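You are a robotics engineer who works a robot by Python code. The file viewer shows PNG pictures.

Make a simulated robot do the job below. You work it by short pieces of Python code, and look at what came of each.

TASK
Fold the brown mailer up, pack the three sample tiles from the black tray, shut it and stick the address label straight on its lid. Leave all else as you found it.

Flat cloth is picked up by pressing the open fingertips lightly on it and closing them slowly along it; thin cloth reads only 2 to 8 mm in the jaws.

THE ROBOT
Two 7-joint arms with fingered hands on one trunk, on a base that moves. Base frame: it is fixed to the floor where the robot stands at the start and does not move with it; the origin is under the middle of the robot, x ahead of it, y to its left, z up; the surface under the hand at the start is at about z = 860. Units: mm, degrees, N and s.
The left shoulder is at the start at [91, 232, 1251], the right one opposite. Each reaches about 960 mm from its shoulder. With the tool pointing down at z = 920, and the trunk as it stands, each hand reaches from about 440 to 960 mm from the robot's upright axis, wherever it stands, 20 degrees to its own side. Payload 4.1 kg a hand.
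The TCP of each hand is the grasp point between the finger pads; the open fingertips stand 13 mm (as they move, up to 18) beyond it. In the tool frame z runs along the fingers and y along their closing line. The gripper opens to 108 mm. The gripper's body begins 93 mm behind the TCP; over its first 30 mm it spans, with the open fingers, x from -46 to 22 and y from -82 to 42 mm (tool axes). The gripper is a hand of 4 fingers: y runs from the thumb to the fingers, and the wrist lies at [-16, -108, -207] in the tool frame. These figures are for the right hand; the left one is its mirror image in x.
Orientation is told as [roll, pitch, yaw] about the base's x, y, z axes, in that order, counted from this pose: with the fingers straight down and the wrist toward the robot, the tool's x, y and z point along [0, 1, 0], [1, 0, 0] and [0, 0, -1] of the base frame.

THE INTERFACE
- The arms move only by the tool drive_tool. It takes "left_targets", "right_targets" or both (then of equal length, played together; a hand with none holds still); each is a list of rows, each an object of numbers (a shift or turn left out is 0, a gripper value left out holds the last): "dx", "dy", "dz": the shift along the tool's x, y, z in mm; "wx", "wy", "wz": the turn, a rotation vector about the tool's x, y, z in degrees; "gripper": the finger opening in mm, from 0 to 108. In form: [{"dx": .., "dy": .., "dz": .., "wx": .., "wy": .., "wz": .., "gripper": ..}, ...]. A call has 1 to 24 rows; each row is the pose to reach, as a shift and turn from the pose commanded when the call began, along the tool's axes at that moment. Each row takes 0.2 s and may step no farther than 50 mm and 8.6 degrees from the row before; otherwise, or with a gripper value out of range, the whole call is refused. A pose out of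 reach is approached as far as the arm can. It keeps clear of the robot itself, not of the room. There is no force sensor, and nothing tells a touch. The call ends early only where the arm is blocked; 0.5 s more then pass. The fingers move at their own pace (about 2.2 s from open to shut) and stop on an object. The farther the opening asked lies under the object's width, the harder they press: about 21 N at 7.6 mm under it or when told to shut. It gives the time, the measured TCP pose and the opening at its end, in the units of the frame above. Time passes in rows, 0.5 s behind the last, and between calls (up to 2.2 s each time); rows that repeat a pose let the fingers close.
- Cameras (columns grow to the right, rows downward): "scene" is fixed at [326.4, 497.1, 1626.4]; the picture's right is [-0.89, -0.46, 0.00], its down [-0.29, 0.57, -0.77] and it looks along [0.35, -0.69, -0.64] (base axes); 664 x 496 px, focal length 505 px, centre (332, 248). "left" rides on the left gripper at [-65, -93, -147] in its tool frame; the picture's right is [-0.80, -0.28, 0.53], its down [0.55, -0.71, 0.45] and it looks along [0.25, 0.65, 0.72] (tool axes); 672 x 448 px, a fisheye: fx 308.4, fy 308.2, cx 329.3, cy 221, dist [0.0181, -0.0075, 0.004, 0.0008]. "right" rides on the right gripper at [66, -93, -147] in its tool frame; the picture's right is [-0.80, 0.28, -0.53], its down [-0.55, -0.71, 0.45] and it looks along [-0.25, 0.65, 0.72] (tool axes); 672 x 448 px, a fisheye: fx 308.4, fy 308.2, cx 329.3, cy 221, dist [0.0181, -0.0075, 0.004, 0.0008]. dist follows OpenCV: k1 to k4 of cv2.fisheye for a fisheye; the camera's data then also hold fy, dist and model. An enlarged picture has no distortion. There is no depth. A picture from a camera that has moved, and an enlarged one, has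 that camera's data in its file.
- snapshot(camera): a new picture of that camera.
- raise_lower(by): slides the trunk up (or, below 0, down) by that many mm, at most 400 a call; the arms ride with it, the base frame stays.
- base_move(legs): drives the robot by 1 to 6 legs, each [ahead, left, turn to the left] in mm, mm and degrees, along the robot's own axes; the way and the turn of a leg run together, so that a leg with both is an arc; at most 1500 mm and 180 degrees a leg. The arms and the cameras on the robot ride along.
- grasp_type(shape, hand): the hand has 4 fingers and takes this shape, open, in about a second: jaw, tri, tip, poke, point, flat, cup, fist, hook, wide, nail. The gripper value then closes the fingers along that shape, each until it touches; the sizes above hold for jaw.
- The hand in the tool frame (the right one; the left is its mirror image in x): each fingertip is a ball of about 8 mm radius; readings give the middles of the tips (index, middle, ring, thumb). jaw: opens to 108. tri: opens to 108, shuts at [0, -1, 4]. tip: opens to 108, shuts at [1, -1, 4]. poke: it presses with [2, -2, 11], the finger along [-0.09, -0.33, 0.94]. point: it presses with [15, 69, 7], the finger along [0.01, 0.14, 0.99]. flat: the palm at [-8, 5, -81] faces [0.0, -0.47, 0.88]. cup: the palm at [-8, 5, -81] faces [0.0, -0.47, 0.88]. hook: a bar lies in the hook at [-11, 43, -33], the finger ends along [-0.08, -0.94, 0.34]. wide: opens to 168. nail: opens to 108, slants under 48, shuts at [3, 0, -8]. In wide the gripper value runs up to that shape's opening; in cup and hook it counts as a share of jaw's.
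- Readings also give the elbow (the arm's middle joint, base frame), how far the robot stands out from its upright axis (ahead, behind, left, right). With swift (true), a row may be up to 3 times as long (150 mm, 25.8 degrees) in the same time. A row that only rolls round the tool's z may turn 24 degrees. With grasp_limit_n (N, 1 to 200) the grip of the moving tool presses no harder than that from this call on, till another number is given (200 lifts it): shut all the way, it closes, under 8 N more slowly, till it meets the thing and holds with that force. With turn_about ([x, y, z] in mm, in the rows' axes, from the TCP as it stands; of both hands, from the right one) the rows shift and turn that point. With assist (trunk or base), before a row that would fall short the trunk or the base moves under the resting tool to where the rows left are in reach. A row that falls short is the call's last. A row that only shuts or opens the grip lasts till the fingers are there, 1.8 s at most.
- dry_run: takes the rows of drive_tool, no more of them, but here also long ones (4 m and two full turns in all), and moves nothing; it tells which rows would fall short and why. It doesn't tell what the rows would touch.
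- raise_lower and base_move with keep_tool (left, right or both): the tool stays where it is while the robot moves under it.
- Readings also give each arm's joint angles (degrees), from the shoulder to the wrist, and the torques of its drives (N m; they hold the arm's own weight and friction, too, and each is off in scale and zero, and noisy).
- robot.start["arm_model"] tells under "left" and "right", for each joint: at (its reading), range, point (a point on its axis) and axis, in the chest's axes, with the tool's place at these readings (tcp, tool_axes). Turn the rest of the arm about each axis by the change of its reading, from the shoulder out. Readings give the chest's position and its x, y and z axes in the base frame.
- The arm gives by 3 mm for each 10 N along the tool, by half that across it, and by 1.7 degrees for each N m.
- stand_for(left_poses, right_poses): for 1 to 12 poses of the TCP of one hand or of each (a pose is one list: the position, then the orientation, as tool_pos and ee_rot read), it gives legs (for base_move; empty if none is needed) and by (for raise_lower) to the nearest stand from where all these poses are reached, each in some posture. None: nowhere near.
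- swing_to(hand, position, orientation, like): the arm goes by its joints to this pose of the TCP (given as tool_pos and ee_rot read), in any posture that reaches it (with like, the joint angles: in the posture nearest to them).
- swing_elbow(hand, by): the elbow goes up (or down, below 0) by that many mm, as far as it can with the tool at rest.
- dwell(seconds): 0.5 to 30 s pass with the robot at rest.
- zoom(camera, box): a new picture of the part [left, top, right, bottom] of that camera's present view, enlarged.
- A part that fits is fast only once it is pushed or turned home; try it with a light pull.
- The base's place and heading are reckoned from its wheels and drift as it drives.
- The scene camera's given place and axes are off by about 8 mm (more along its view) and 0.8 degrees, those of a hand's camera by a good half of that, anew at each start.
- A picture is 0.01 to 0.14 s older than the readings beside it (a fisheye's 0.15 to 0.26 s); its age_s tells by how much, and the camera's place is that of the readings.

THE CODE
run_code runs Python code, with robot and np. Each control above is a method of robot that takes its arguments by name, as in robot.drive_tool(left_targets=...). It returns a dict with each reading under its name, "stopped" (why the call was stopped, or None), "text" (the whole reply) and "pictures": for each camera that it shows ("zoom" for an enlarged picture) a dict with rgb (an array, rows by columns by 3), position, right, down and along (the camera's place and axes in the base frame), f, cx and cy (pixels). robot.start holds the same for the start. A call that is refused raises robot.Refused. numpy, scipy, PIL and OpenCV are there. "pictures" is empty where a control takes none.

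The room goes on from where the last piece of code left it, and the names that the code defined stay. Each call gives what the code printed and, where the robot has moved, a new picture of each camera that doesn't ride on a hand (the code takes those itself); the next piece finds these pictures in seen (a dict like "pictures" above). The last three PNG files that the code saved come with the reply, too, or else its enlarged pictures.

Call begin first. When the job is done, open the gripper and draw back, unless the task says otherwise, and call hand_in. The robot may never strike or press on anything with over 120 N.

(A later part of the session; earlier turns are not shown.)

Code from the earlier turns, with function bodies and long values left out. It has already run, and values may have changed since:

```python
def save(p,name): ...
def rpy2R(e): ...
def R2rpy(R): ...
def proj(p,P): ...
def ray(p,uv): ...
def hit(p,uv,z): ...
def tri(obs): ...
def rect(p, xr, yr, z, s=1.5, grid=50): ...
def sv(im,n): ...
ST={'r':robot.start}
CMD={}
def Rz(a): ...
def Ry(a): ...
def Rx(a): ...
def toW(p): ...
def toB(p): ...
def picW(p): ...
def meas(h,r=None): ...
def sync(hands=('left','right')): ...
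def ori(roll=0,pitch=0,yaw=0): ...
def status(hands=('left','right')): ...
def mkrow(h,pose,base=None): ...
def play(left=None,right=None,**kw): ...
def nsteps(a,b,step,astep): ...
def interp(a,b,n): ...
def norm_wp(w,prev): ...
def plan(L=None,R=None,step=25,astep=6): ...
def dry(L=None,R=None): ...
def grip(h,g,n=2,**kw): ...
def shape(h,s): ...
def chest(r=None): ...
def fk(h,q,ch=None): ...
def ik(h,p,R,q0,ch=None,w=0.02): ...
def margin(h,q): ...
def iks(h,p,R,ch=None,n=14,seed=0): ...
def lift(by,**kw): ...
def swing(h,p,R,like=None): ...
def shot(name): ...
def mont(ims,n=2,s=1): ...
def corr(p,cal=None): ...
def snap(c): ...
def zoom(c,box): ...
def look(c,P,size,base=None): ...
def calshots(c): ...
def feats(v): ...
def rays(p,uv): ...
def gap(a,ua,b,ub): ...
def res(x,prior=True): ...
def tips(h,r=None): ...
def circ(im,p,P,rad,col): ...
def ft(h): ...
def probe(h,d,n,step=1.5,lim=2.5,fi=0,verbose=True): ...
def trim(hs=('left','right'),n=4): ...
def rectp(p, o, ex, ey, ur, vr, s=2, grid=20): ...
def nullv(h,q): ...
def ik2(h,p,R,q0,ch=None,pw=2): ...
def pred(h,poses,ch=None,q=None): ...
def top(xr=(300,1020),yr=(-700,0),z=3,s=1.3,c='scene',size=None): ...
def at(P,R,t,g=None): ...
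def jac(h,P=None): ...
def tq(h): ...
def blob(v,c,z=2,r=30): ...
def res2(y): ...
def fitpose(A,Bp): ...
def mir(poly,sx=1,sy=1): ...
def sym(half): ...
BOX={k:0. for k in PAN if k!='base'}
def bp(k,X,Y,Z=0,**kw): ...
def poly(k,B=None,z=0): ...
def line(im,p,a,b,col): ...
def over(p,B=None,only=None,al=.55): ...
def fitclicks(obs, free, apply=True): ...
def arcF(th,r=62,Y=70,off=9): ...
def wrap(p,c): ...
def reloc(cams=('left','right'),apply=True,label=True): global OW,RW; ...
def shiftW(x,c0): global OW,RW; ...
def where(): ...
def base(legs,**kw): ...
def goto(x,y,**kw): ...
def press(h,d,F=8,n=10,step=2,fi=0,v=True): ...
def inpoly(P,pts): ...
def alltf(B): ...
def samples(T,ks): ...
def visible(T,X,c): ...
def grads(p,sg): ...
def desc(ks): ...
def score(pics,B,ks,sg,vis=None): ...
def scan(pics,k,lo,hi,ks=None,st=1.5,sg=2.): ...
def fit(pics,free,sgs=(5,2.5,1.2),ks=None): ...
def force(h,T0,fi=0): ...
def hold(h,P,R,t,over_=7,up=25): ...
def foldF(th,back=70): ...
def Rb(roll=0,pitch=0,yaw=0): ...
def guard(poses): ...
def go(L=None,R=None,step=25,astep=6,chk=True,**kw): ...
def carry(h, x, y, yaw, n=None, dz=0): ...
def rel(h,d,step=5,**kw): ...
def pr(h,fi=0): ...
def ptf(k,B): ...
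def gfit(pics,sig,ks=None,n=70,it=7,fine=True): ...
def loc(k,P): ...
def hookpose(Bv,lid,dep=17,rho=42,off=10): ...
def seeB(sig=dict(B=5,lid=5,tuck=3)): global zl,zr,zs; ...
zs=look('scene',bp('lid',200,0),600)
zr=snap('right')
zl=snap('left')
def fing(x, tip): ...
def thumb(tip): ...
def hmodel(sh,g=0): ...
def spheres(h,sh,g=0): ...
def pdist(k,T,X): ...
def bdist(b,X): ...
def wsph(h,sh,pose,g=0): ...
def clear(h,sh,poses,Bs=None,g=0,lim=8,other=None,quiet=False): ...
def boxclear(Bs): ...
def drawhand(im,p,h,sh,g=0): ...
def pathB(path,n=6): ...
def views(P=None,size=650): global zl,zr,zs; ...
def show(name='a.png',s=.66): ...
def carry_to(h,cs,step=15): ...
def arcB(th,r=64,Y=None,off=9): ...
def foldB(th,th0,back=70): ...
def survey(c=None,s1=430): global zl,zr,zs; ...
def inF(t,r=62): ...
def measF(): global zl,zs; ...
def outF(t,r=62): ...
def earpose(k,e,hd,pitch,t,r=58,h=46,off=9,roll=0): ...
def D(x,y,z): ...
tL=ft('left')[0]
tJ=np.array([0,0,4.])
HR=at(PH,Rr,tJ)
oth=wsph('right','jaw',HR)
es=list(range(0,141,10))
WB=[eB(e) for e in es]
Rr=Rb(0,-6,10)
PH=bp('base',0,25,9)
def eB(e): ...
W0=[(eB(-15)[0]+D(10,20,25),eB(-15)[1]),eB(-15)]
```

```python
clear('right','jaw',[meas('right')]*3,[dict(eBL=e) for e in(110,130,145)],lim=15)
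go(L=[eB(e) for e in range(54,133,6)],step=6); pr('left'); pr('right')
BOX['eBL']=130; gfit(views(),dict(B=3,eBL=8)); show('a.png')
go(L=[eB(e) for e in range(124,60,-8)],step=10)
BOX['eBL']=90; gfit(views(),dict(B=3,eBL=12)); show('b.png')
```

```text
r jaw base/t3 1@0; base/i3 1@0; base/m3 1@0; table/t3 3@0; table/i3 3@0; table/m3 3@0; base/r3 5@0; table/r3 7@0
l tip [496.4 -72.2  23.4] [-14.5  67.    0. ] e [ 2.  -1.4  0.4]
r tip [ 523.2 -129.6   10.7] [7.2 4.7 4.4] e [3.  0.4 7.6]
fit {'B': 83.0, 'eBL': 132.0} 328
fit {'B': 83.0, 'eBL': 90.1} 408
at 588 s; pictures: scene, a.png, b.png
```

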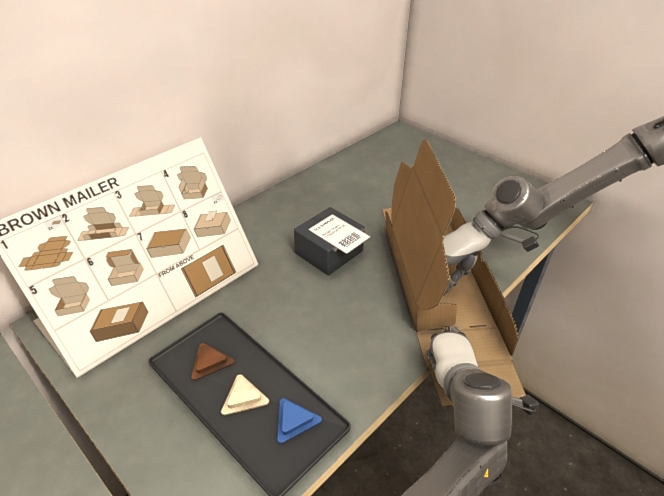

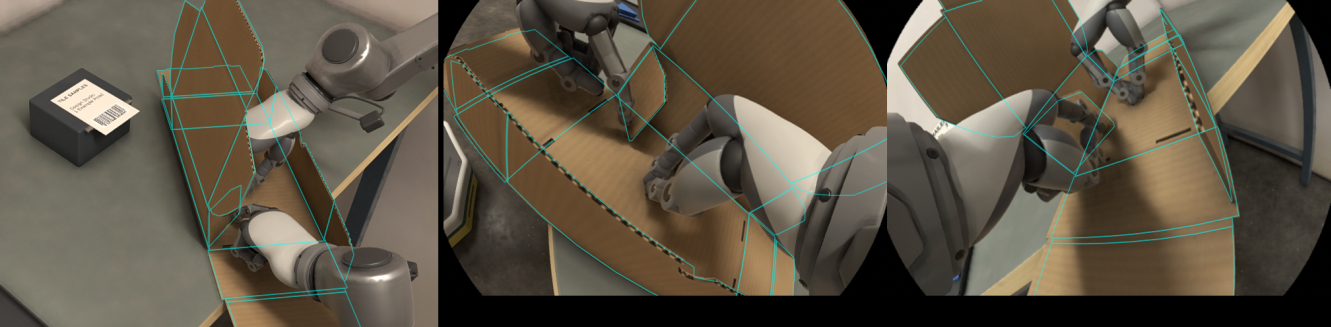

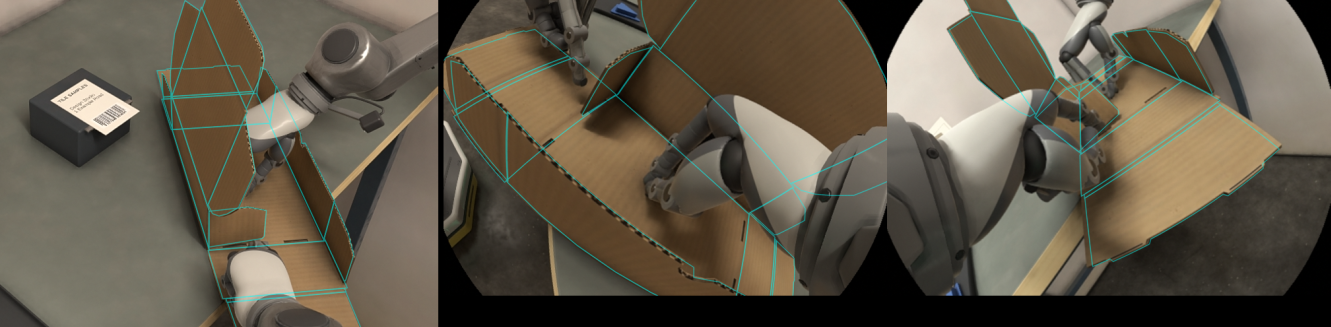

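```python
BOX['B']=83
go(L=[eB(e) for e in list(range(72,139,7))+[139]],step=8); robot.dwell(seconds=1)
go(L=[eB(e) for e in range(130,65,-8)],step=10)
BOX['eBL']=96; gfit(views(),dict(B=2,eBL=5)); show('a.png')
oth=wsph('right','jaw',meas('right'))
Rl=Rb(0,-20,-103)
def inFL(t): return at(bp('F',-81.3-58,112,9,F=t),Rl,tL)
W1=[(CMD['left'][0]+D(-10,40,35),CMD['left'][1]),(inFL(110)[0]+D(0,50,0),Rl),inFL(110),inFL(84)]
clear('left','point',plan(L=W1)['left'],lim=8,other=oth)
def eF(e): return earpose('eFL',e,np.interp(e,[0,60,140],[-55,-75,-88]),-20,tL,r=59,h=16)
es=list(range(0,141,10)); WF=[eF(e) for e in es]; k=dict(BOX); BOX['F']=85; WF=[eF(e) for e in es]
clear('left','point',WF,[dict(eFL=e) for e in es],lim=10,other=oth); pred('left',[eF(-15)]+WF[::7]); clear('right','jaw',[meas('right')]*3,[dict(eFL=e) for e in(110,130,145)],lim=15); BOX.update(k)
```

```text
fit {'B': 78.7, 'eBL': 100.1} 380
l point F/i2 -9@10; F/i3 -9@10; eFL/i2 -5@10; eFL/i3 -4@10; eFL/t3 3@10; eFL/t2 8@10
l point eFL/i3 -0@14; eFL/i2 1@0; oL/i3 7@1; eFL/i1 9@0
l [ 276. -106.   -9.] [ -0. -20.  -4.] e 0.0 q [-1, -7, -70, 91, -56, -73, 69] m 16 elb [-48. 211.  86.] wr [105. -77. 149.]
l [282. -91.  -7.] [ -0. -20.  -4.] e 0.0 q [-1, -5, -69, 94, -55, -73, 68] m 18 elb [-48. 222.  84.] wr [111. -63. 150.]
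l [356. -41.  -2.] [ -0. -20. -26.] e 0.0 q [11, 12, -64, 105, -27, -59, 53] m 35 elb [ 41. 332.  92.] wr [208.  48. 156.]
l [413. -81.  -3.] [  0. -20. -37.] e 0.0 q [24, 12, -65, 96, -13, -49, 49] m 35 elb [123. 329. 121.] wr [285.  36. 155.]
r jaw base/t3 1@0; base/m3 1@0; base/i3 1@0; table/t3 3@0; table/m3 3@0; table/i3 3@0; base/r3 5@0; table/r3 7@0
at 595 s; pictures: scene, a.png
```

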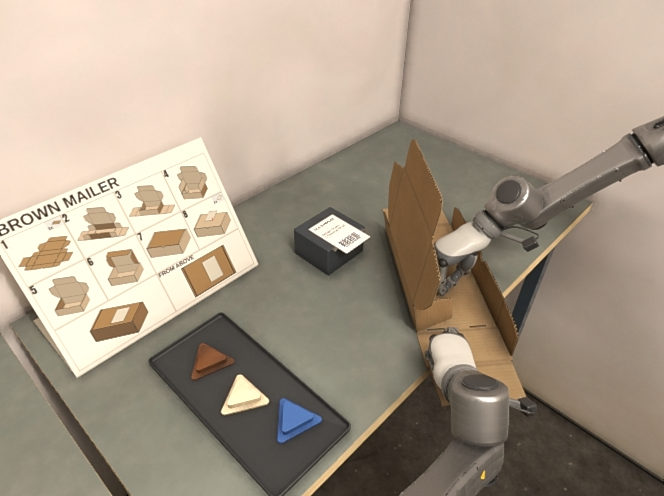

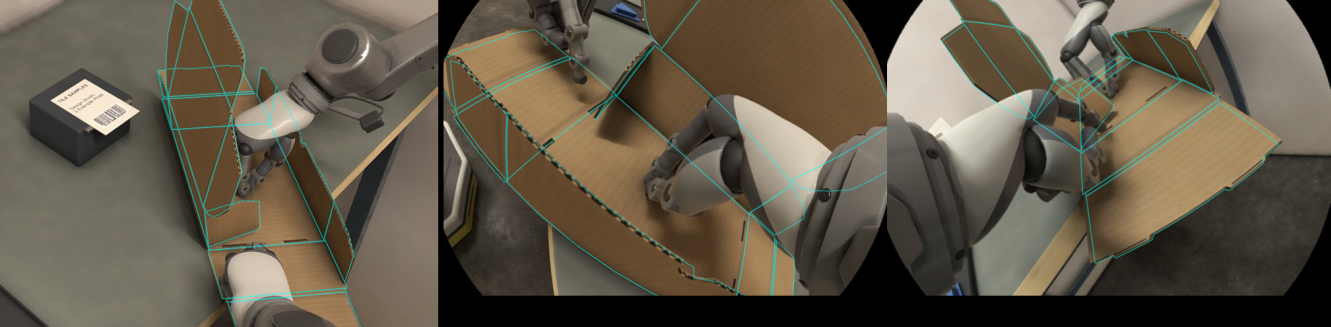

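```python
go(L=W1[:3],step=15); go(L=[inFL(95),inFL(83)],step=5); go(L=[inFL(100)],step=8)
BOX['F']=85
def eF(e): return earpose('eFL',e,np.interp(e,[0,60,140],[-66,-78,-90]),-20,tL,r=59,h=16)
s0=eF(-16)
W2=[(CMD['left'][0]+D(5,40,45),CMD['left'][1]),(s0[0]+D(-5,5,90),s0[1]),s0]
clear('left','point',plan(L=W2)['left'],lim=8,other=oth); print(dry(L=W2+[eF(20)])['text'].split('\n')[0])
go(L=W2,step=15); pr('left'); status(['left'])
gfit(views(),dict(F=3))
go(L=[eF(e) for e in range(-8,51,6)],step=6); pr('left'); pr('right')
BOX['eFL']=45; gfit(views(),dict(x=2,y=2,yaw=1.5,F=3,eFL=10)); show()
```

```text
l point clear
every row is in reach
l tip [ 339.2 -127.5   15.1] [-14.7  66.9  -0.4] e [ 1.9 -1.7  0.1]
L [282.8 -96.7  -8.5] [  0.2 -20.4 -15.4] w 103.9 point err [ 1.9 -1.7  0.1] [ 0.1 -0.4 -0.2] elb [201. 291. 165.] q [40, 9, -103, 104, -22, -92, 101]
fit {'F': 84.5} 210
l tip [382.8 -83.6  20.6] [-14.6  67.5  -0.3] e [ 0.9 -1.1  0.1]
r tip [ 524.3 -128.1   10.1] [7.1 6.3 5.2] e [3.2 0.5 7.6]
fit {'x': 542.5, 'y': -152.3, 'yaw': 50.7, 'F': 87.7, 'eFL': 50.4} 905
at 611 s; pictures: scene, a.png
```

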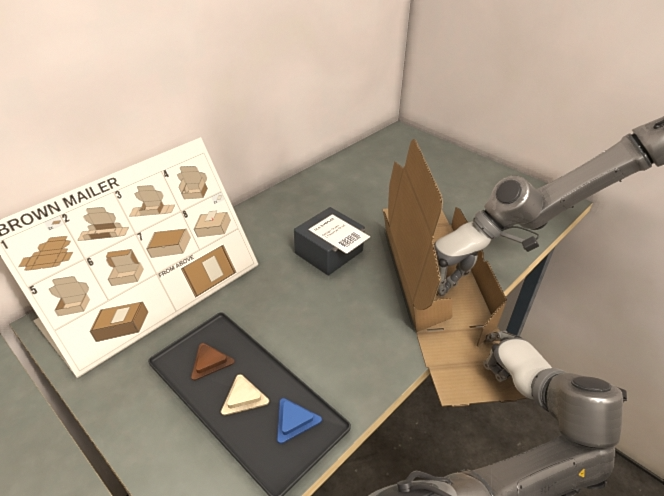

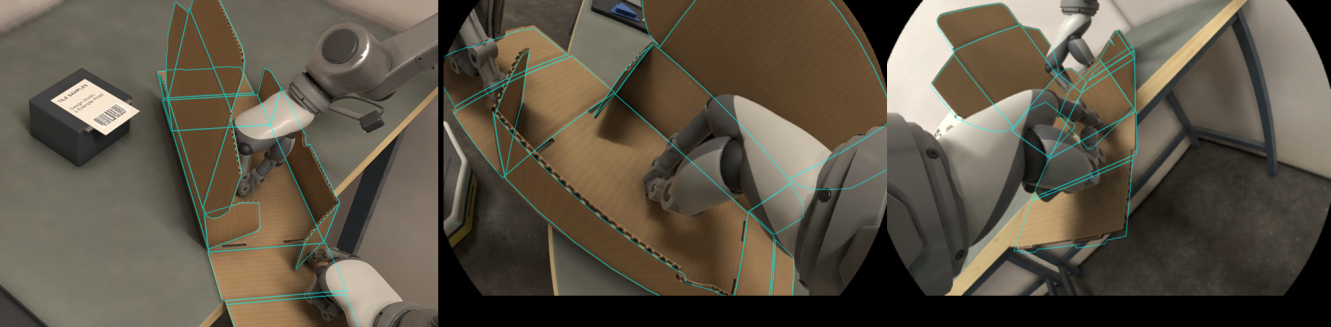

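```python
BOX.update(x=543.5,y=-154,F=86.5)
go(L=[eF(e) for e in list(range(54,135,6))+[135]],step=6); pr('left'); robot.dwell(seconds=1)
go(L=[eF(e) for e in range(126,65,-8)],step=10); rel('left',D(0,60,40),step=15)
BOX['eFL']=95; gfit(views(),dict(F=3,eFL=8,eBL=4)); show('a.png')
sv(over(look('scene',bp('base',0,120,30),260)),'b.png')
```

```text
l tip [ 454.  -124.6   21.7] [-14.8  67.8  -0.2] e [ 0.5 -0.7  2. ]
fit {'F': 88.5, 'eFL': 94.6, 'eBL': 100.9} 270
at 623 s; pictures: scene, a.png, b.png
```

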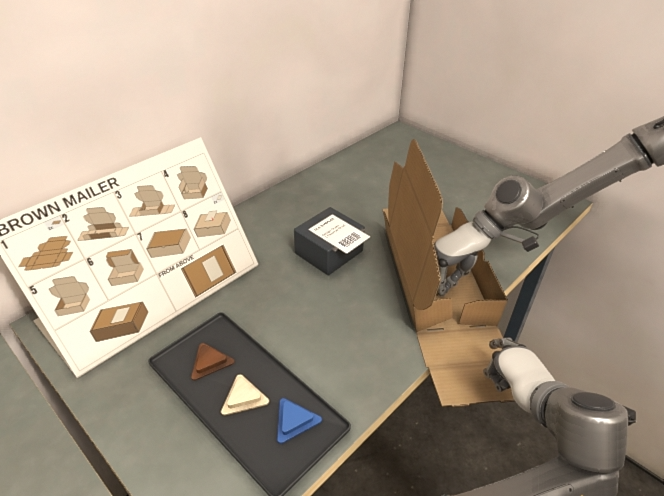

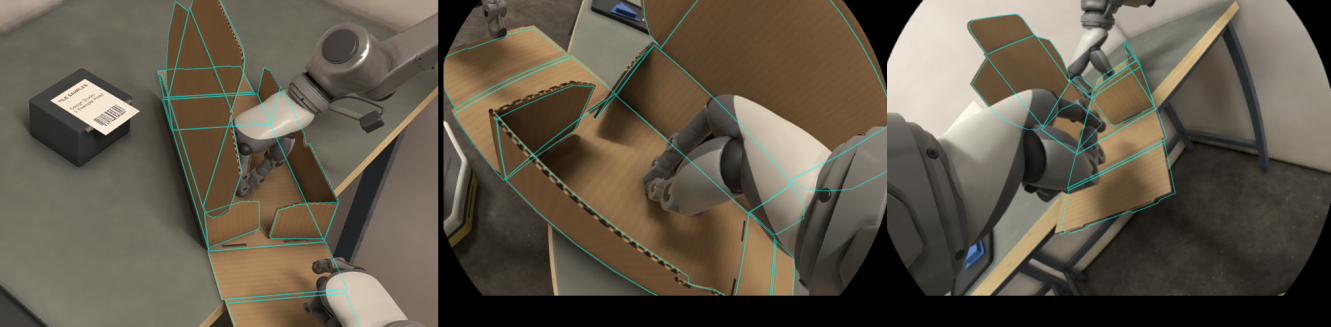

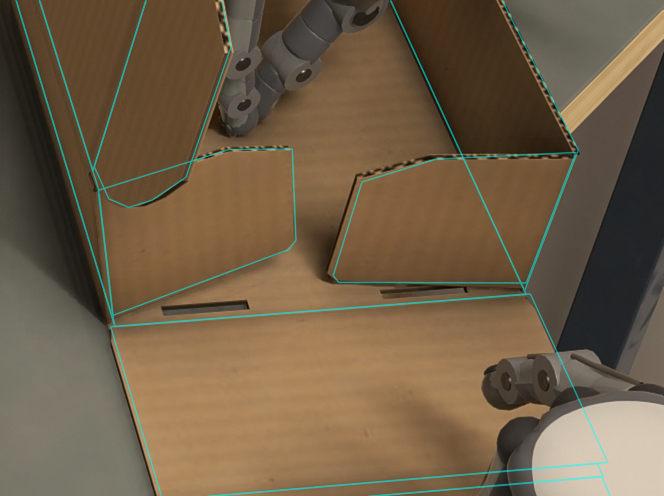

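```python
def sidecfg(S,o,phi,fs=.53): return {'o'+S:o,'s'+S:phi*fs,'i'+S:phi*(1-fs)}
def sidept(S,o,phi,r=58,X=-10,off=9): return bp('i'+S,X,(211.5+r)*(1 if S=='L' else -1),-off,**sidecfg(S,o,phi))
seqs=[(o,max(0,min(.85*o,36))) for o in np.arange(-6,91,4)]+[(90,ph) for ph in np.arange(42,91,6)]
def pL(o,ph): return at(sidept('L',o,ph),Rb(0,np.interp(o+ph,[0,126,180],[-32,-32,-18]),-90),tL)
HR=at(bp('base',-5,-25,9),Rb(0,-6,15),tJ); oth=wsph('right','jaw',HR)
Ws=[pL(*a) for a in seqs]; Bs=[sidecfg('L',max(a[0],0),a[1]) for a in seqs]
clear('left','point',Ws,Bs,lim=10,other=oth); pred('left',[Ws[0],Ws[12],Ws[24],Ws[-1]])
clear('right','jaw',[HR]*len(Bs),Bs,lim=15); pred('right',[HR])
def pclear(k,others,Bs):
    w={}
    for i,b_ in enumerate(Bs):
        T=alltf(dict(BOX,**b_)); X,_=samples(T,[k])
        for o in others:
            v=pdist(o,T,X).min()-1
            if v<w.get(o,(99,))[0]: w[o]=(round(v,1),i)
    print(k,w)
pclear('iL',['lid','dL','B','F','eBL','eFL'],Bs); print(BOX)
```

```text
l point iL/i2 -9@0; iL/i3 -9@5; iL/i1 7@0
l [295.  56. -59.] [  0. -32. -39.] e 0.0 q [-10, 23, -51, 105, -32, -15, 41] m 39 elb [-105.  410.  102.] wr [149. 197.  59.]
l [340.  19.  78.] [  0. -32. -39.] e 0.0 q [11, 30, -63, 122, -23, -44, 50] m 22 elb [ 38. 448. 126.] wr [194. 159. 196.]
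l [427. -52. 102.] [  0. -32. -39.] e 0.0 q [26, 20, -62, 110, -15, -47, 51] m 34 elb [135. 380. 138.] wr [281.  88. 220.]
l [447. -69.  72.] [ -0. -18. -39.] e 0.0 q [36, 19, -66, 105, 2, -57, 49] m 39 elb [198. 355. 173.] wr [328.  50. 236.]
r jaw base/t3 0@0; base/i3 1@0; base/m3 1@0; table/t3 2@0; table/i3 3@0; table/m3 3@0; base/r3 5@0; table/r3 7@0
r [ 559. -174.   14.] [ 0. -6. 66.] e 0.0 q [61, 52, -98, 66, -22, 29, 88] m 49 elb [ 258. -423.  375.] wr [ 521. -299.  208.]
iL {'B': (np.float64(17.5), 33), 'F': (np.float64(5.0), 33), 'eBL': (np.float64(4.2), 33), 'eFL': (np.float64(5.4), 33), 'dL': (np.float64(11.1), 20), 'lid': (np.float64(11.1), 21)}
{'F': 88.45599762877058, 'B': 78.71027305373329, 'lid': 17.045506982476102, 'tuck': 1.2446105070874127, 'eFL': 94.55840973427536, 'eBL': 100.90218663650359, 'oL': -0.27067619871043763, 'sL': 0.0, 'iL': 0.0, 'dL': -0.3484437500745128, 'eFR': 0.0, 'eBR': 0.0, 'oR': 0.0, 'sR': 0.0, 'iR': 0.0, 'dR': 0.0, 'x': 543.5, 'y': -154, 'yaw': 50.655387529647605, 'z': 1.0, 'tilt': 0}
at 623 s; pictures: none, as the robot has not moved
```

```python
rel('right',[0,0,18],step=6); Rr=Rb(0,-6,15); hold('right',bp('base',-5,-25,9),Rr,tJ,over_=8,up=10); pr('right')
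s0=pL(-8,0)
go(L=[(s0[0]+D(0,55,90),s0[1]),(s0[0]+D(0,50,0),s0[1]),s0],step=15); pr('left')
seqs1=[(o,max(0,min(.85*o,36))) for o in np.arange(-6,61,3)]
go(L=[pL(*a) for a in seqs1],step=10); pr('left'); pr('right')
BOX.update(sidecfg('L',60,36)); gfit(views(),dict(x=1.5,y=1.5,yaw=1,oL=6,sL=8,iL=8),n=100); show('a.png')
```

```text
r tip [ 558.9 -164.6   11.4] [6.9 6.1 5.4] e [3.  0.6 9.1]
l tip [330.3   8.3 -28.4] [-15.6  67.9  -0.1] e [ 0.3  1.  -0.3]
l tip [405.9 -54.9 135.1] [-15.6  67.9  -0.1] e [ 0.8 -0.7  1. ]
r tip [ 559.4 -164.5   11.4] [6.9 6.1 5.4] e [3.5 0.7 9.1]
fit {'x': 540.8, 'y': -150.5, 'yaw': 50.5, 'oL': 69.0, 'sL': 25.1, 'iL': -2.6} 798
at 642 s; pictures: scene, a.png
```

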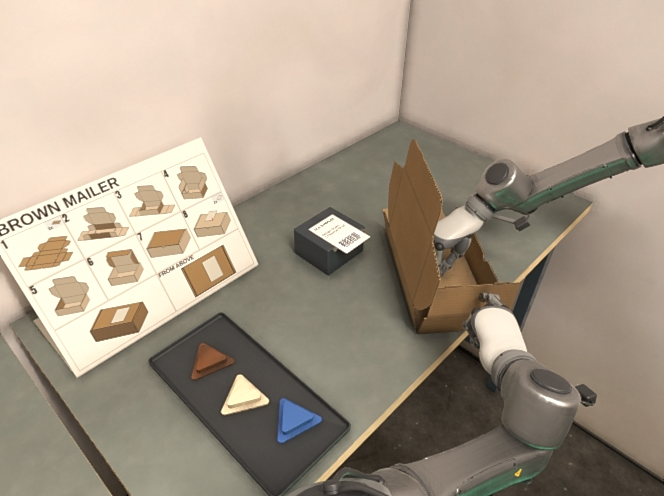

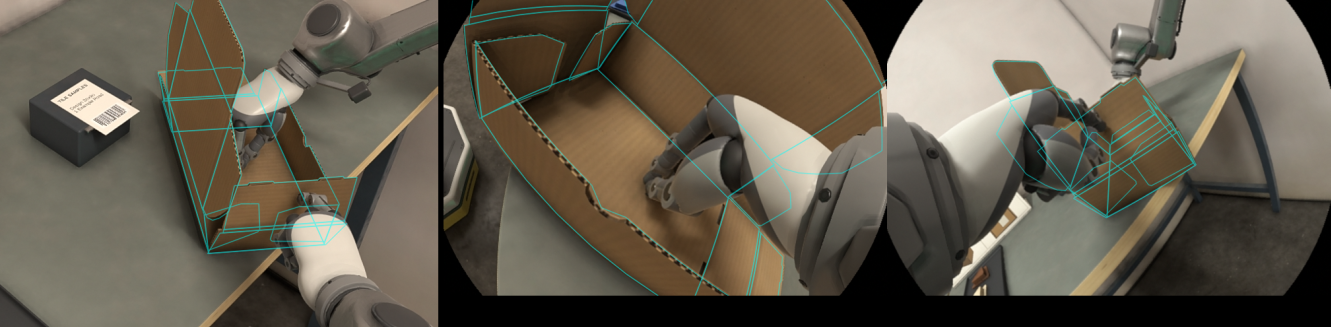

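```python
BOX.update(x=542.5,y=-152.5)
seqs2=[(o,23) for o in np.arange(71,91,3)]+[(90,ph) for ph in np.arange(26,61,5)]
go(L=[pL(*a) for a in seqs2],step=7); pr('left'); pr('right')
BOX.update(sidecfg('L',90,56)); gfit(views(),dict(x=1.5,y=1.5,yaw=1,oL=2,sL=8,iL=8,B=2,F=2),n=100); show('a.png')
```

```text
l tip [ 474.3 -109.5  129.4] [-15.1  68.5  -0.3] e [ 0.3 -0.3  3. ]
r tip [ 557.5 -164.1   10.1] [6.9 6.1 5.4] e [1.6 1.2 7.8]
fit {'x': 542.1, 'y': -151.4, 'yaw': 50.7, 'oL': 89.1, 'sL': 34.7, 'iL': 18.7, 'B': 78.9, 'F': 88.7} 868
at 647 s; pictures: scene, a.png
```

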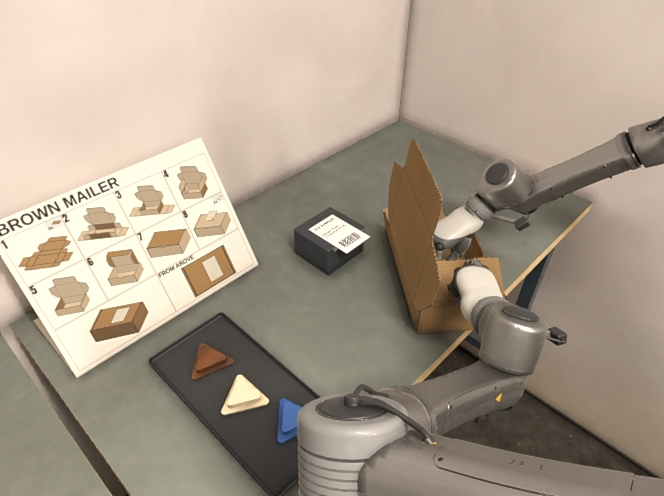

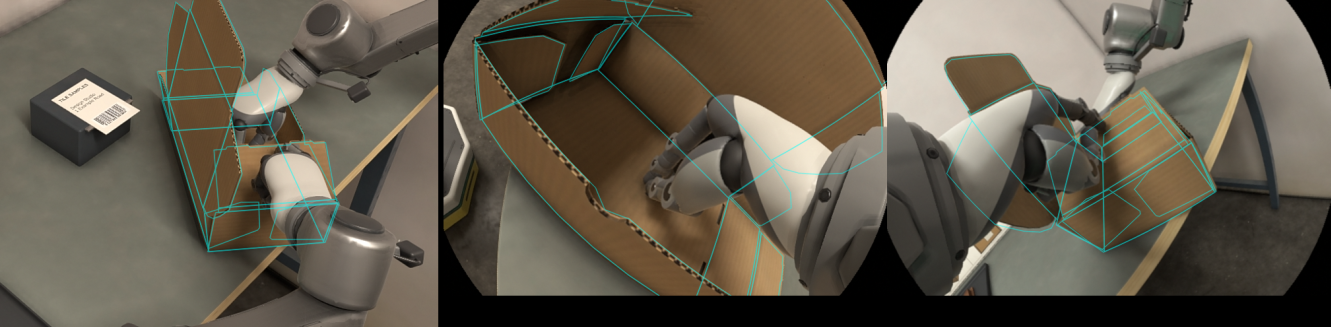

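```python
def pL(o,ph): return at(sidept('L',o,ph),Rb(0,np.interp(o+ph,[0,126,180],[-32,-32,-12]),-90),tL)
go(L=[pL(90,ph) for ph in (65,70,75,80,83)],step=7); pr('left')
z1=look('right',bp('base',-20,120,75),200); z2=look('scene',bp('base',40,120,80),140)
back=[(90,ph) for ph in (76,68,60,52)]+[(o,np.interp(o,[45,90],[15,45])) for o in np.arange(85,39,-6)]
go(L=[pL(*a) for a in back],step=12); rel('left',D(0,30,0),step=15)
BOX.update(sidecfg('L',52,25)); gfit(views(),dict(oL=6,sL=10,iL=10,B=2,F=2),n=100); show('a.png')
sv(mont([z1['rgb'],z2['rgb']]),'b.png')
```

```text
l tip [ 486.1 -119.3  103.9] [-14.7  67.8  -0.3] e [ 1.7 -2.3  2.3]
fit {'oL': 65.5, 'sL': -25.4, 'iL': 69.9, 'B': 78.8, 'F': 88.8} 745
at 655 s; pictures: scene, a.png, b.png
```

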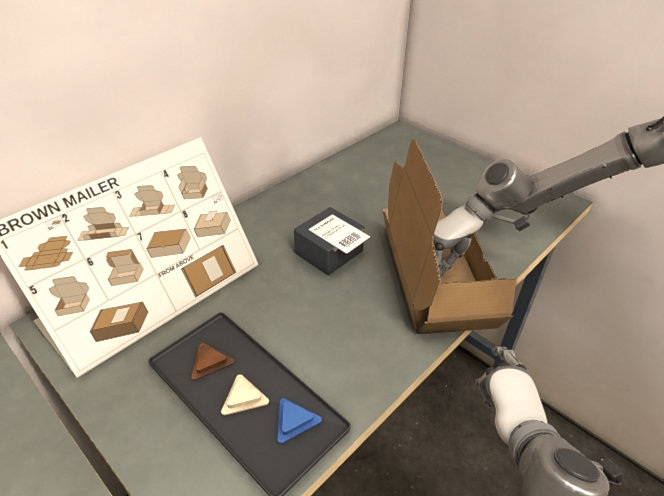

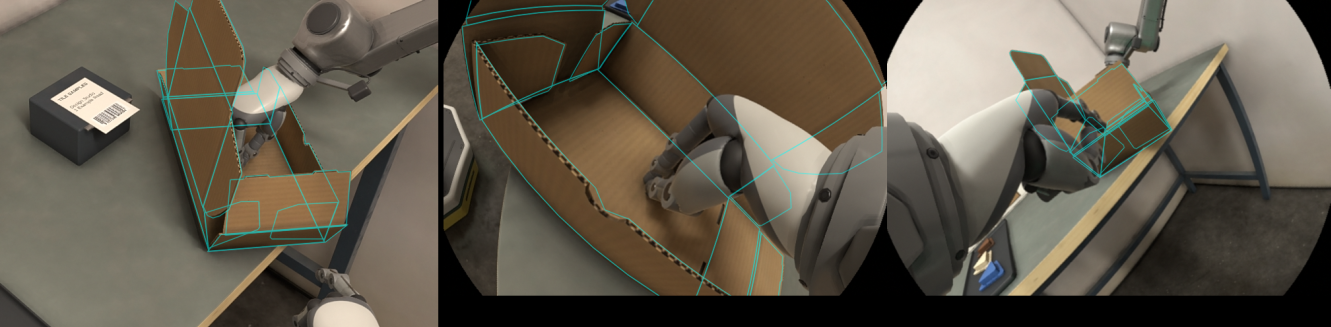

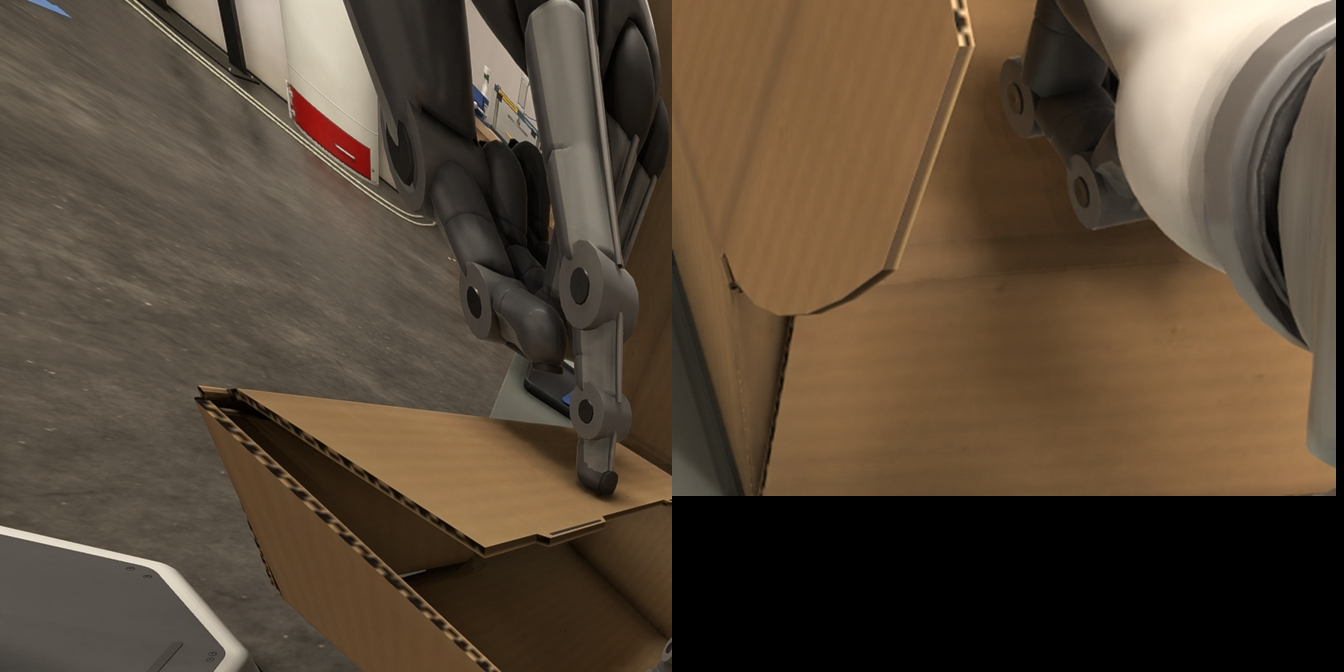

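```python
rel('left',D(-10,50,30),step=20); shape('left','jaw'); grip('left',62); print(ft('left'))
def sidecfg(S,o,phi):
    s_=np.interp(phi,[0,50,90,120,180],[0,40,75,88,90]); return {'o'+S:o,'s'+S:s_,'i'+S:phi-s_}
BOX.update(sidecfg('L',58,50)); gfit(views(),dict(oL=4,iL=8))
def roll(S,o,ph,X=-10,dY=0,sq=0,dz=0):
    sg=1 if S=='L' else -1
    r=np.interp(ph,[90,135,180],[55,49,42]); pit=np.interp(ph,[60,90,135,165,180],[-35,-26,-10,-1,0])
    Pf=sidept(S,o,ph,r=r,X=X,off=8.7); Yf=loc('base',Pf)[1]*sg
    dist=77.5 if (ph<=90 or o<90) else min(77.5,(134.5-Yf)/np.cos(np.radians(pit)))
    R=Rb(0,pit,-90*sg); g=dist-15.5
    p,_,_=at(Pf+D(0,dY*sg,dz),R,(0,dist/2,4)); return (p,R,max(0,g-sq))
seqA=[(o,np.interp(o,[52,90],[50,62])) for o in np.arange(50,91,4)]+[(90,ph) for ph in range(66,181,4)]+[(90,180)]
Ws=[roll('L',*a) for a in seqA]; Bs=[sidecfg('L',*a) for a in seqA]; oth=wsph('right','jaw',meas('right'))
clear('left','jaw',Ws,Bs,lim=8,other=oth); print(len(Ws)); pred('left',[Ws[0],Ws[17],Ws[-1]]); print([round(w[2]) for w in Ws]); show()
```

```text
[[-10.   38.7   5.1]
 [ 10.2  38.9   3.6]
 [ 27.2  40.    0.2]
 [  3.7 -39.1   2.7]]
fit {'oL': 65.6, 'iL': -2.1} 244
l jaw eBL/r3 -9@39; eBL/r2 -6@40; eFL/i3 -4@40; oL/t3 -2@40; eFL/m3 -2@40; iL/r3 -2@40; iL/m3 -2@40; iL/i3 -2@40; eBL/r1 2@40; eFL/i2 3@40; eFL/m2 3@40; eBL/m3 3@38; iL/t3 4@40; oL/r3 4@40; oL/m3 4@40; oL/i3 4@40; oL/t2 4@36; iL/m2 5@40; iL/r2 5@40; iL/i2 5@40; sL/t3 5@11; eFL/t3 6@40; eBL/m2 6@40
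41
l [373. -26. 105.] [  0. -35. -39.] e 0.0 q [17, 23, -63, 118, -23, -45, 51] m 26 elb [ 78. 407. 122.] wr [223. 118. 212.]
l [457. -95.  78.] [  0. -26. -39.] e 0.0 q [32, 14, -64, 100, -8, -49, 50] m 37 elb [173. 332. 152.] wr [321.  37. 216.]
l [441. -81.  43.] [  0.   0. -39.] e 0.0 q [48, 15, -71, 98, 22, -68, 50] m 38 elb [252. 319. 221.] wr [367.  -0. 250.]
[62, 62, 62, 62, 62, 62, 62, 62, 62, 62, 62, 62, 62, 62, 62, 62, 62, 62, 60, 59, 58, 56, 55, 53, 51, 49, 46, 44, 41, 38, 36, 33, 30, 27, 24, 21, 18, 15, 12, 9, 8]
at 659 s; pictures: scene, a.png
```

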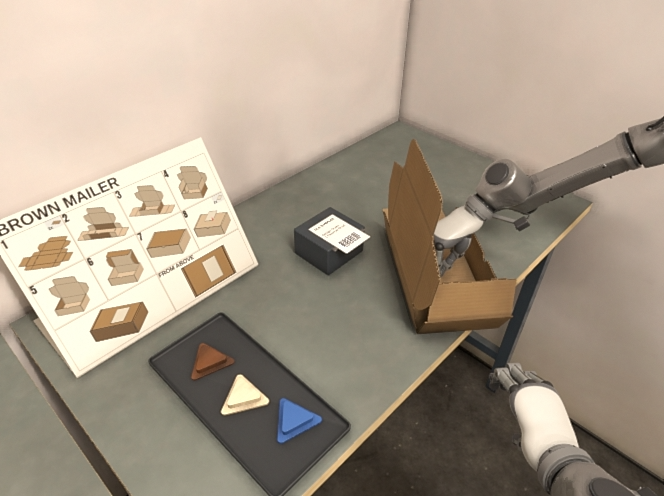

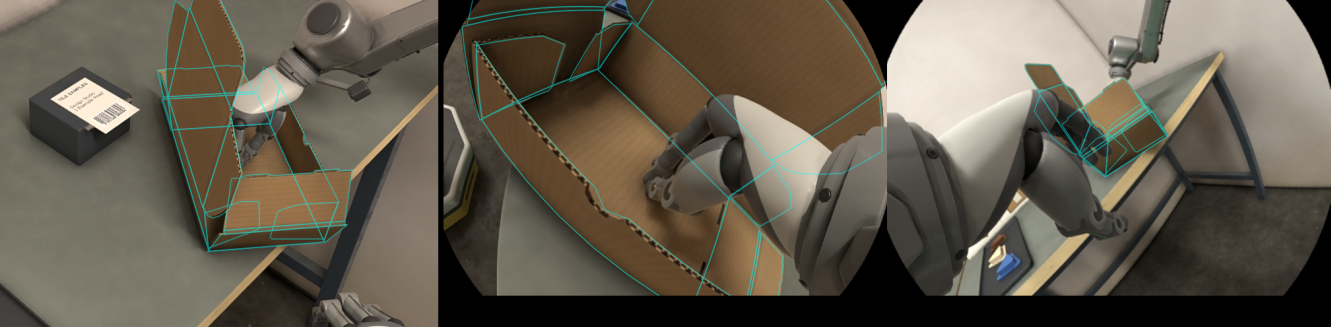

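```python
seqA=[(o,np.interp(o,[60,90],[36,58])) for o in np.arange(56,91,4)]+[(90,ph) for ph in range(62,107,4)]
Ws=[roll('L',*a) for a in seqA]
go(L=[(Ws[0][0]+D(0,35,5),Ws[0][1])],step=20); trim('left')
go(L=Ws,step=7); pr('left',1); pr('right'); print(ft('left').tolist())
print('tips in box',np.array([loc('base',t) for t in tips('left')]).round(1).tolist())
BOX.update(sidecfg('L',90,104)); gfit(views(),dict(x=1,y=1,oL=2,iL=5,B=3,F=2,eBL=3),n=100); show('a.png')
sv(look('right',bp('base',20,105,50),220)['rgb'],'b.png')
```

```text
trim left [ 0.3 -1.2 -0.4] [ 0.25 -0.21 -0.01]
l tip [ 491.5 -110.    83.8] [ 9.9 38.   2.6] e [ 0.4 -0.3  6.1]
r tip [ 557.8 -164.3   10.2] [6.9 6.1 5.4] e [1.9 0.9 7.9]
[[-8.4, 35.4, 3.9], [9.9, 38.0, 2.6], [26.3, 31.8, -0.2], [4.3, -34.5, 3.2]]
tips in box [[-18.3, 67.2, 80.8], [0.1, 65.3, 82.8], [16.4, 72.1, 83.2], [-5.8, 132.8, 56.3]]
fit {'x': 543.2, 'y': -153.1, 'oL': 85.0, 'iL': 21.6, 'B': 80.9, 'F': 86.3, 'eBL': 99.7} 921
at 672 s; pictures: scene, a.png, b.png
```

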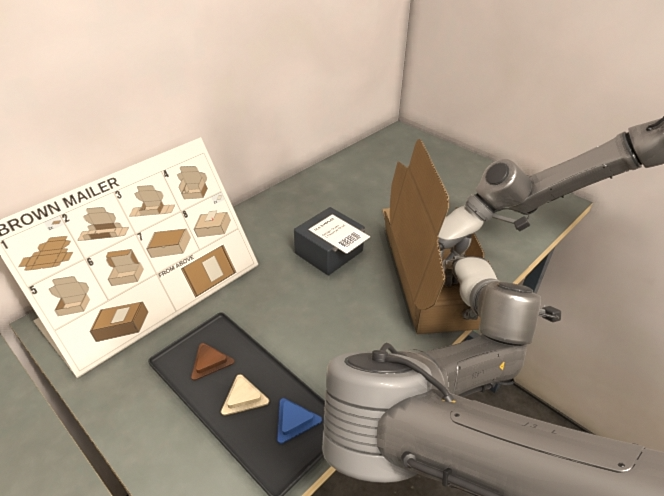

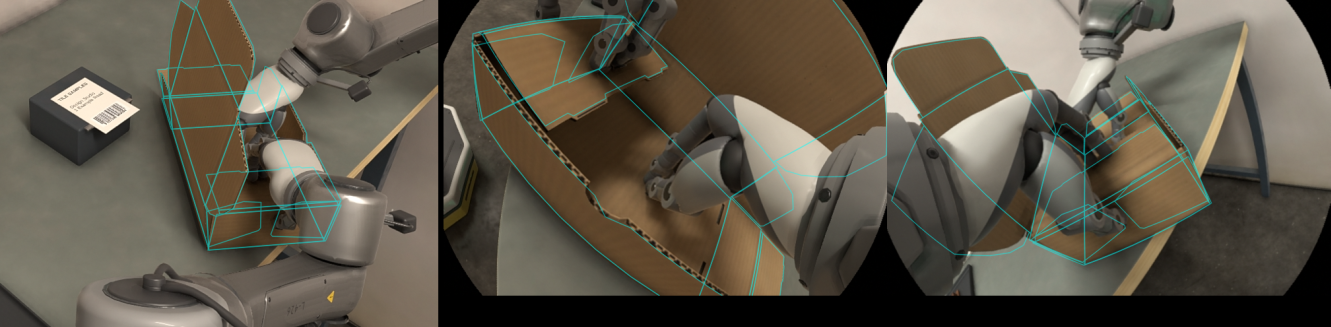

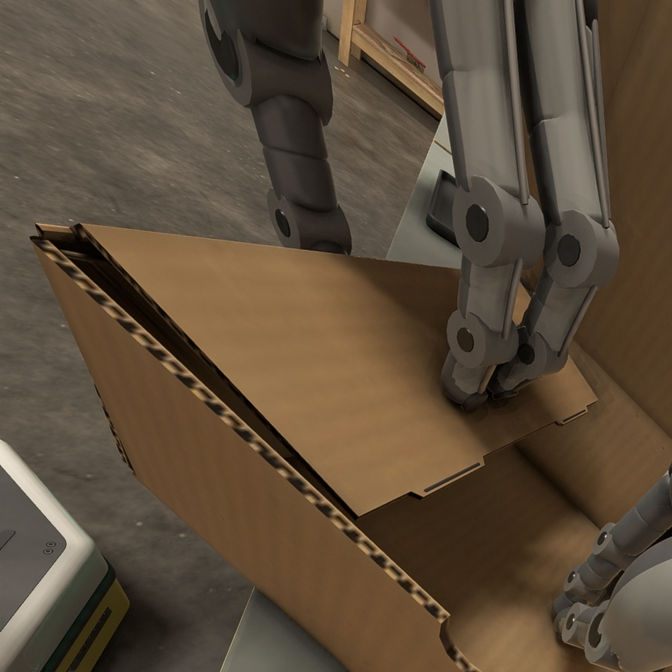

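```python
BOX.update(x=542.8,y=-152.8)
def tb(h): print(h[0],'tips in box',np.array([loc('base',t) for t in tips(h)]).round(1).tolist(),'w',ST['r'][h+'_width'],'e',(meas(h)[0]-CMD[h][0]).round(1))
go(L=[roll('L',90,ph) for ph in range(109,141,3)],step=5); tb('left'); pr('right')
BOX.update(sidecfg('L',88,136)); gfit(views(),dict(x=1,y=1,oL=2,iL=5,B=3,F=2),n=100); show('a.png')
sv(look('right',bp('base',20,105,50),220)['rgb'],'b.png')
```

```text
l tips in box [[-18.0, 82.3, 52.0], [0.5, 81.2, 51.8], [17.7, 81.6, 55.5], [-7.2, 134.0, 44.2]] w 42.3 e [-0.1  1.5  1.7]
r tip [ 557.9 -164.2   10.2] [6.9 6.1 5.4] e [2.  1.  7.9]
fit {'x': 543.8, 'y': -153.6, 'oL': 88.0, 'iL': 41.4, 'B': 83.4, 'F': 88.1} 801
at 675 s; pictures: scene, a.png, b.png
```

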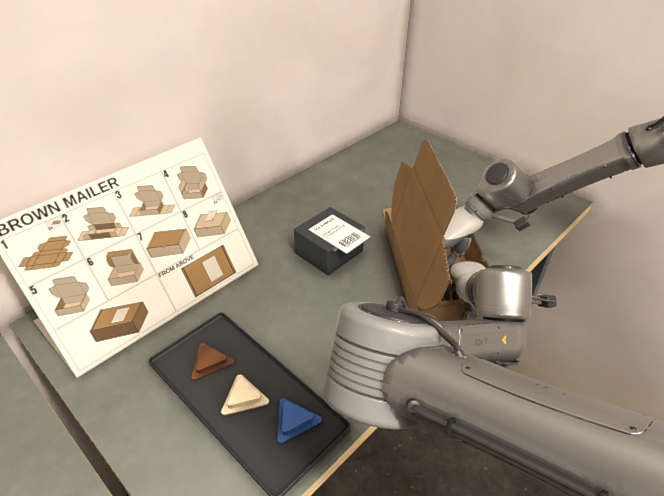

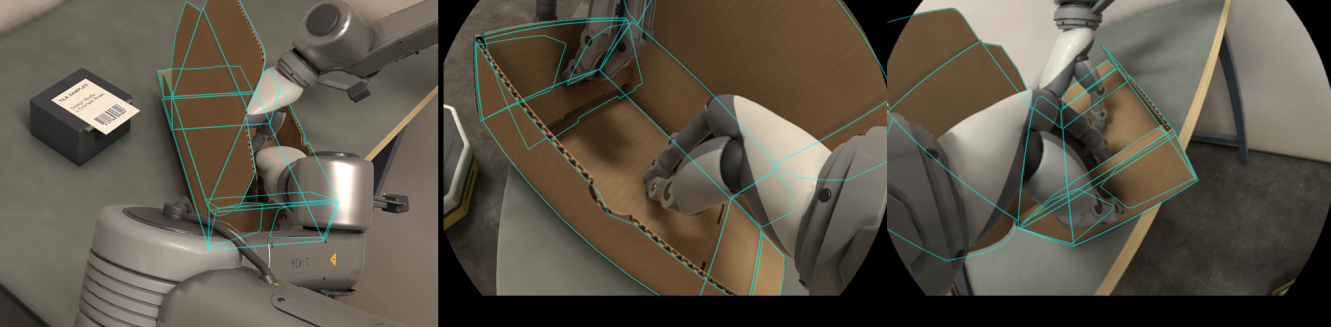

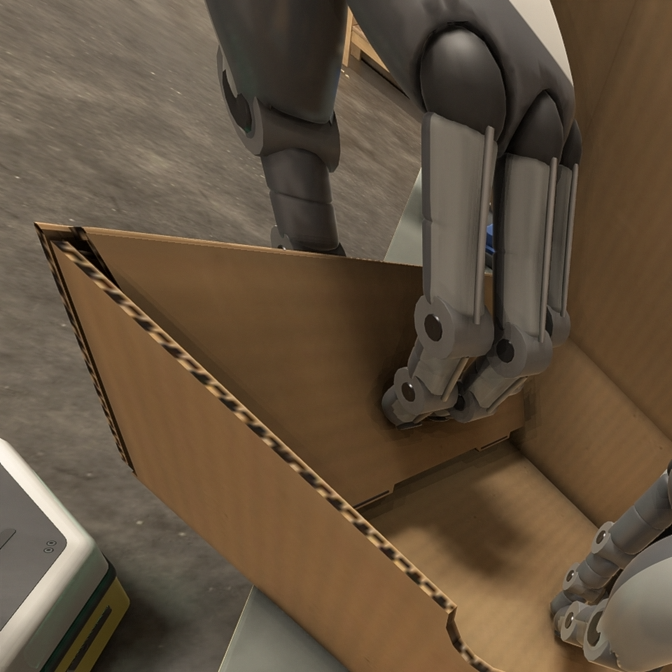

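```python
go(L=[roll('L',90,ph) for ph in list(range(143,181,3))+[180]],step=4); tb('left')
a=look('right',bp('base',20,118,15),130)['rgb']
grip('left',0,n=4); tb('left'); pr('right')
b=look('right',bp('base',20,118,15),130)['rgb']
sv(mont([a,b]),'b.png')
BOX.update(sidecfg('L',90,180)); gfit(views(),dict(x=1,y=1,oL=1.5,iL=2,B=3,F=2),n=80); show('a.png')
```

```text
l tips in box [[-15.6, 112.0, 40.4], [1.8, 112.1, 41.7], [18.6, 110.3, 45.3], [-9.5, 132.0, 43.3]] w 12.6 e [1.2 1.2 2.3]
l tips in box [[-17.2, 112.3, 40.8], [0.8, 111.4, 43.0], [19.0, 110.8, 45.7], [-9.4, 133.2, 42.5]] w 10.9 e [1.8 1.2 2.6]
r tip [ 561.1 -166.8   10.5] [6.9 6.1 5.4] e [ 5.2 -1.6  8.2]
fit {'x': 546.5, 'y': -155.7, 'oL': 86.2, 'iL': 95.0, 'B': 83.6, 'F': 88.3} 721
at 680 s; pictures: scene, b.png, a.png
```

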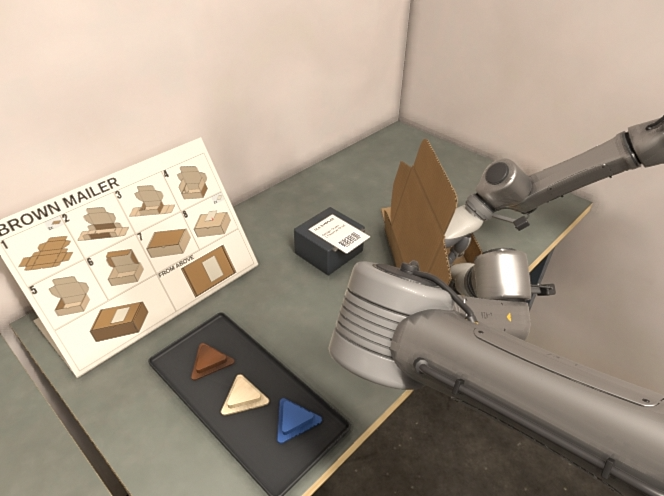

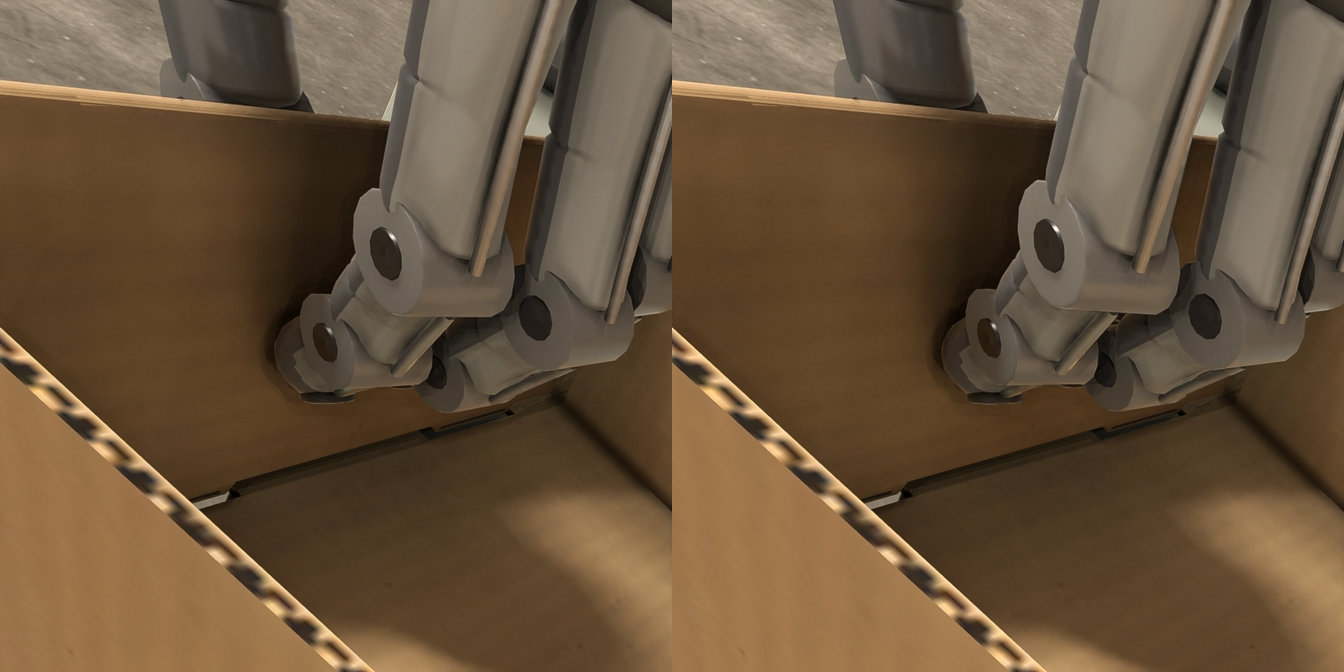

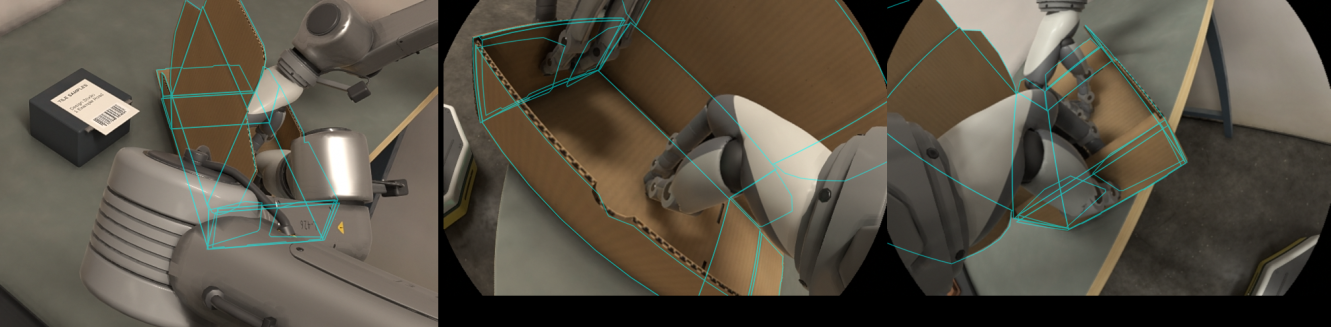

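```python
a=look('right',bp('base',40,119,3),60)['rgb']
for g in (14,20,28,40): grip('left',g,n=2); tb('left')
b=look('right',bp('base',40,119,3),60)['rgb']
sv(mont([a,b]),'b.png'); views(); show('a.png')
```

```text
l tips in box [[-20.6, 112.9, 38.8], [0.1, 112.9, 39.5], [16.7, 111.5, 43.2], [-9.5, 137.3, 40.6]] w 14.3 e [ 1.  -0.6  0.7]
l tips in box [[-18.6, 106.8, 39.2], [0.4, 106.9, 39.8], [17.8, 107.5, 44.2], [-8.5, 145.6, 40.4]] w 20.8 e [0.5 0.2 2.2]
l tips in box [[-17.3, 103.3, 40.7], [0.6, 103.2, 39.4], [16.5, 103.5, 43.6], [-8.9, 148.6, 41.1]] w 28.0 e [0.6 0.3 2.2]
l tips in box [[-18.1, 98.5, 38.5], [1.4, 98.5, 40.7], [17.7, 98.2, 43.9], [-7.6, 154.2, 41.0]] w 37.7 e [0.7 0.6 2.3]
at 686 s; pictures: scene, b.png, a.png
```

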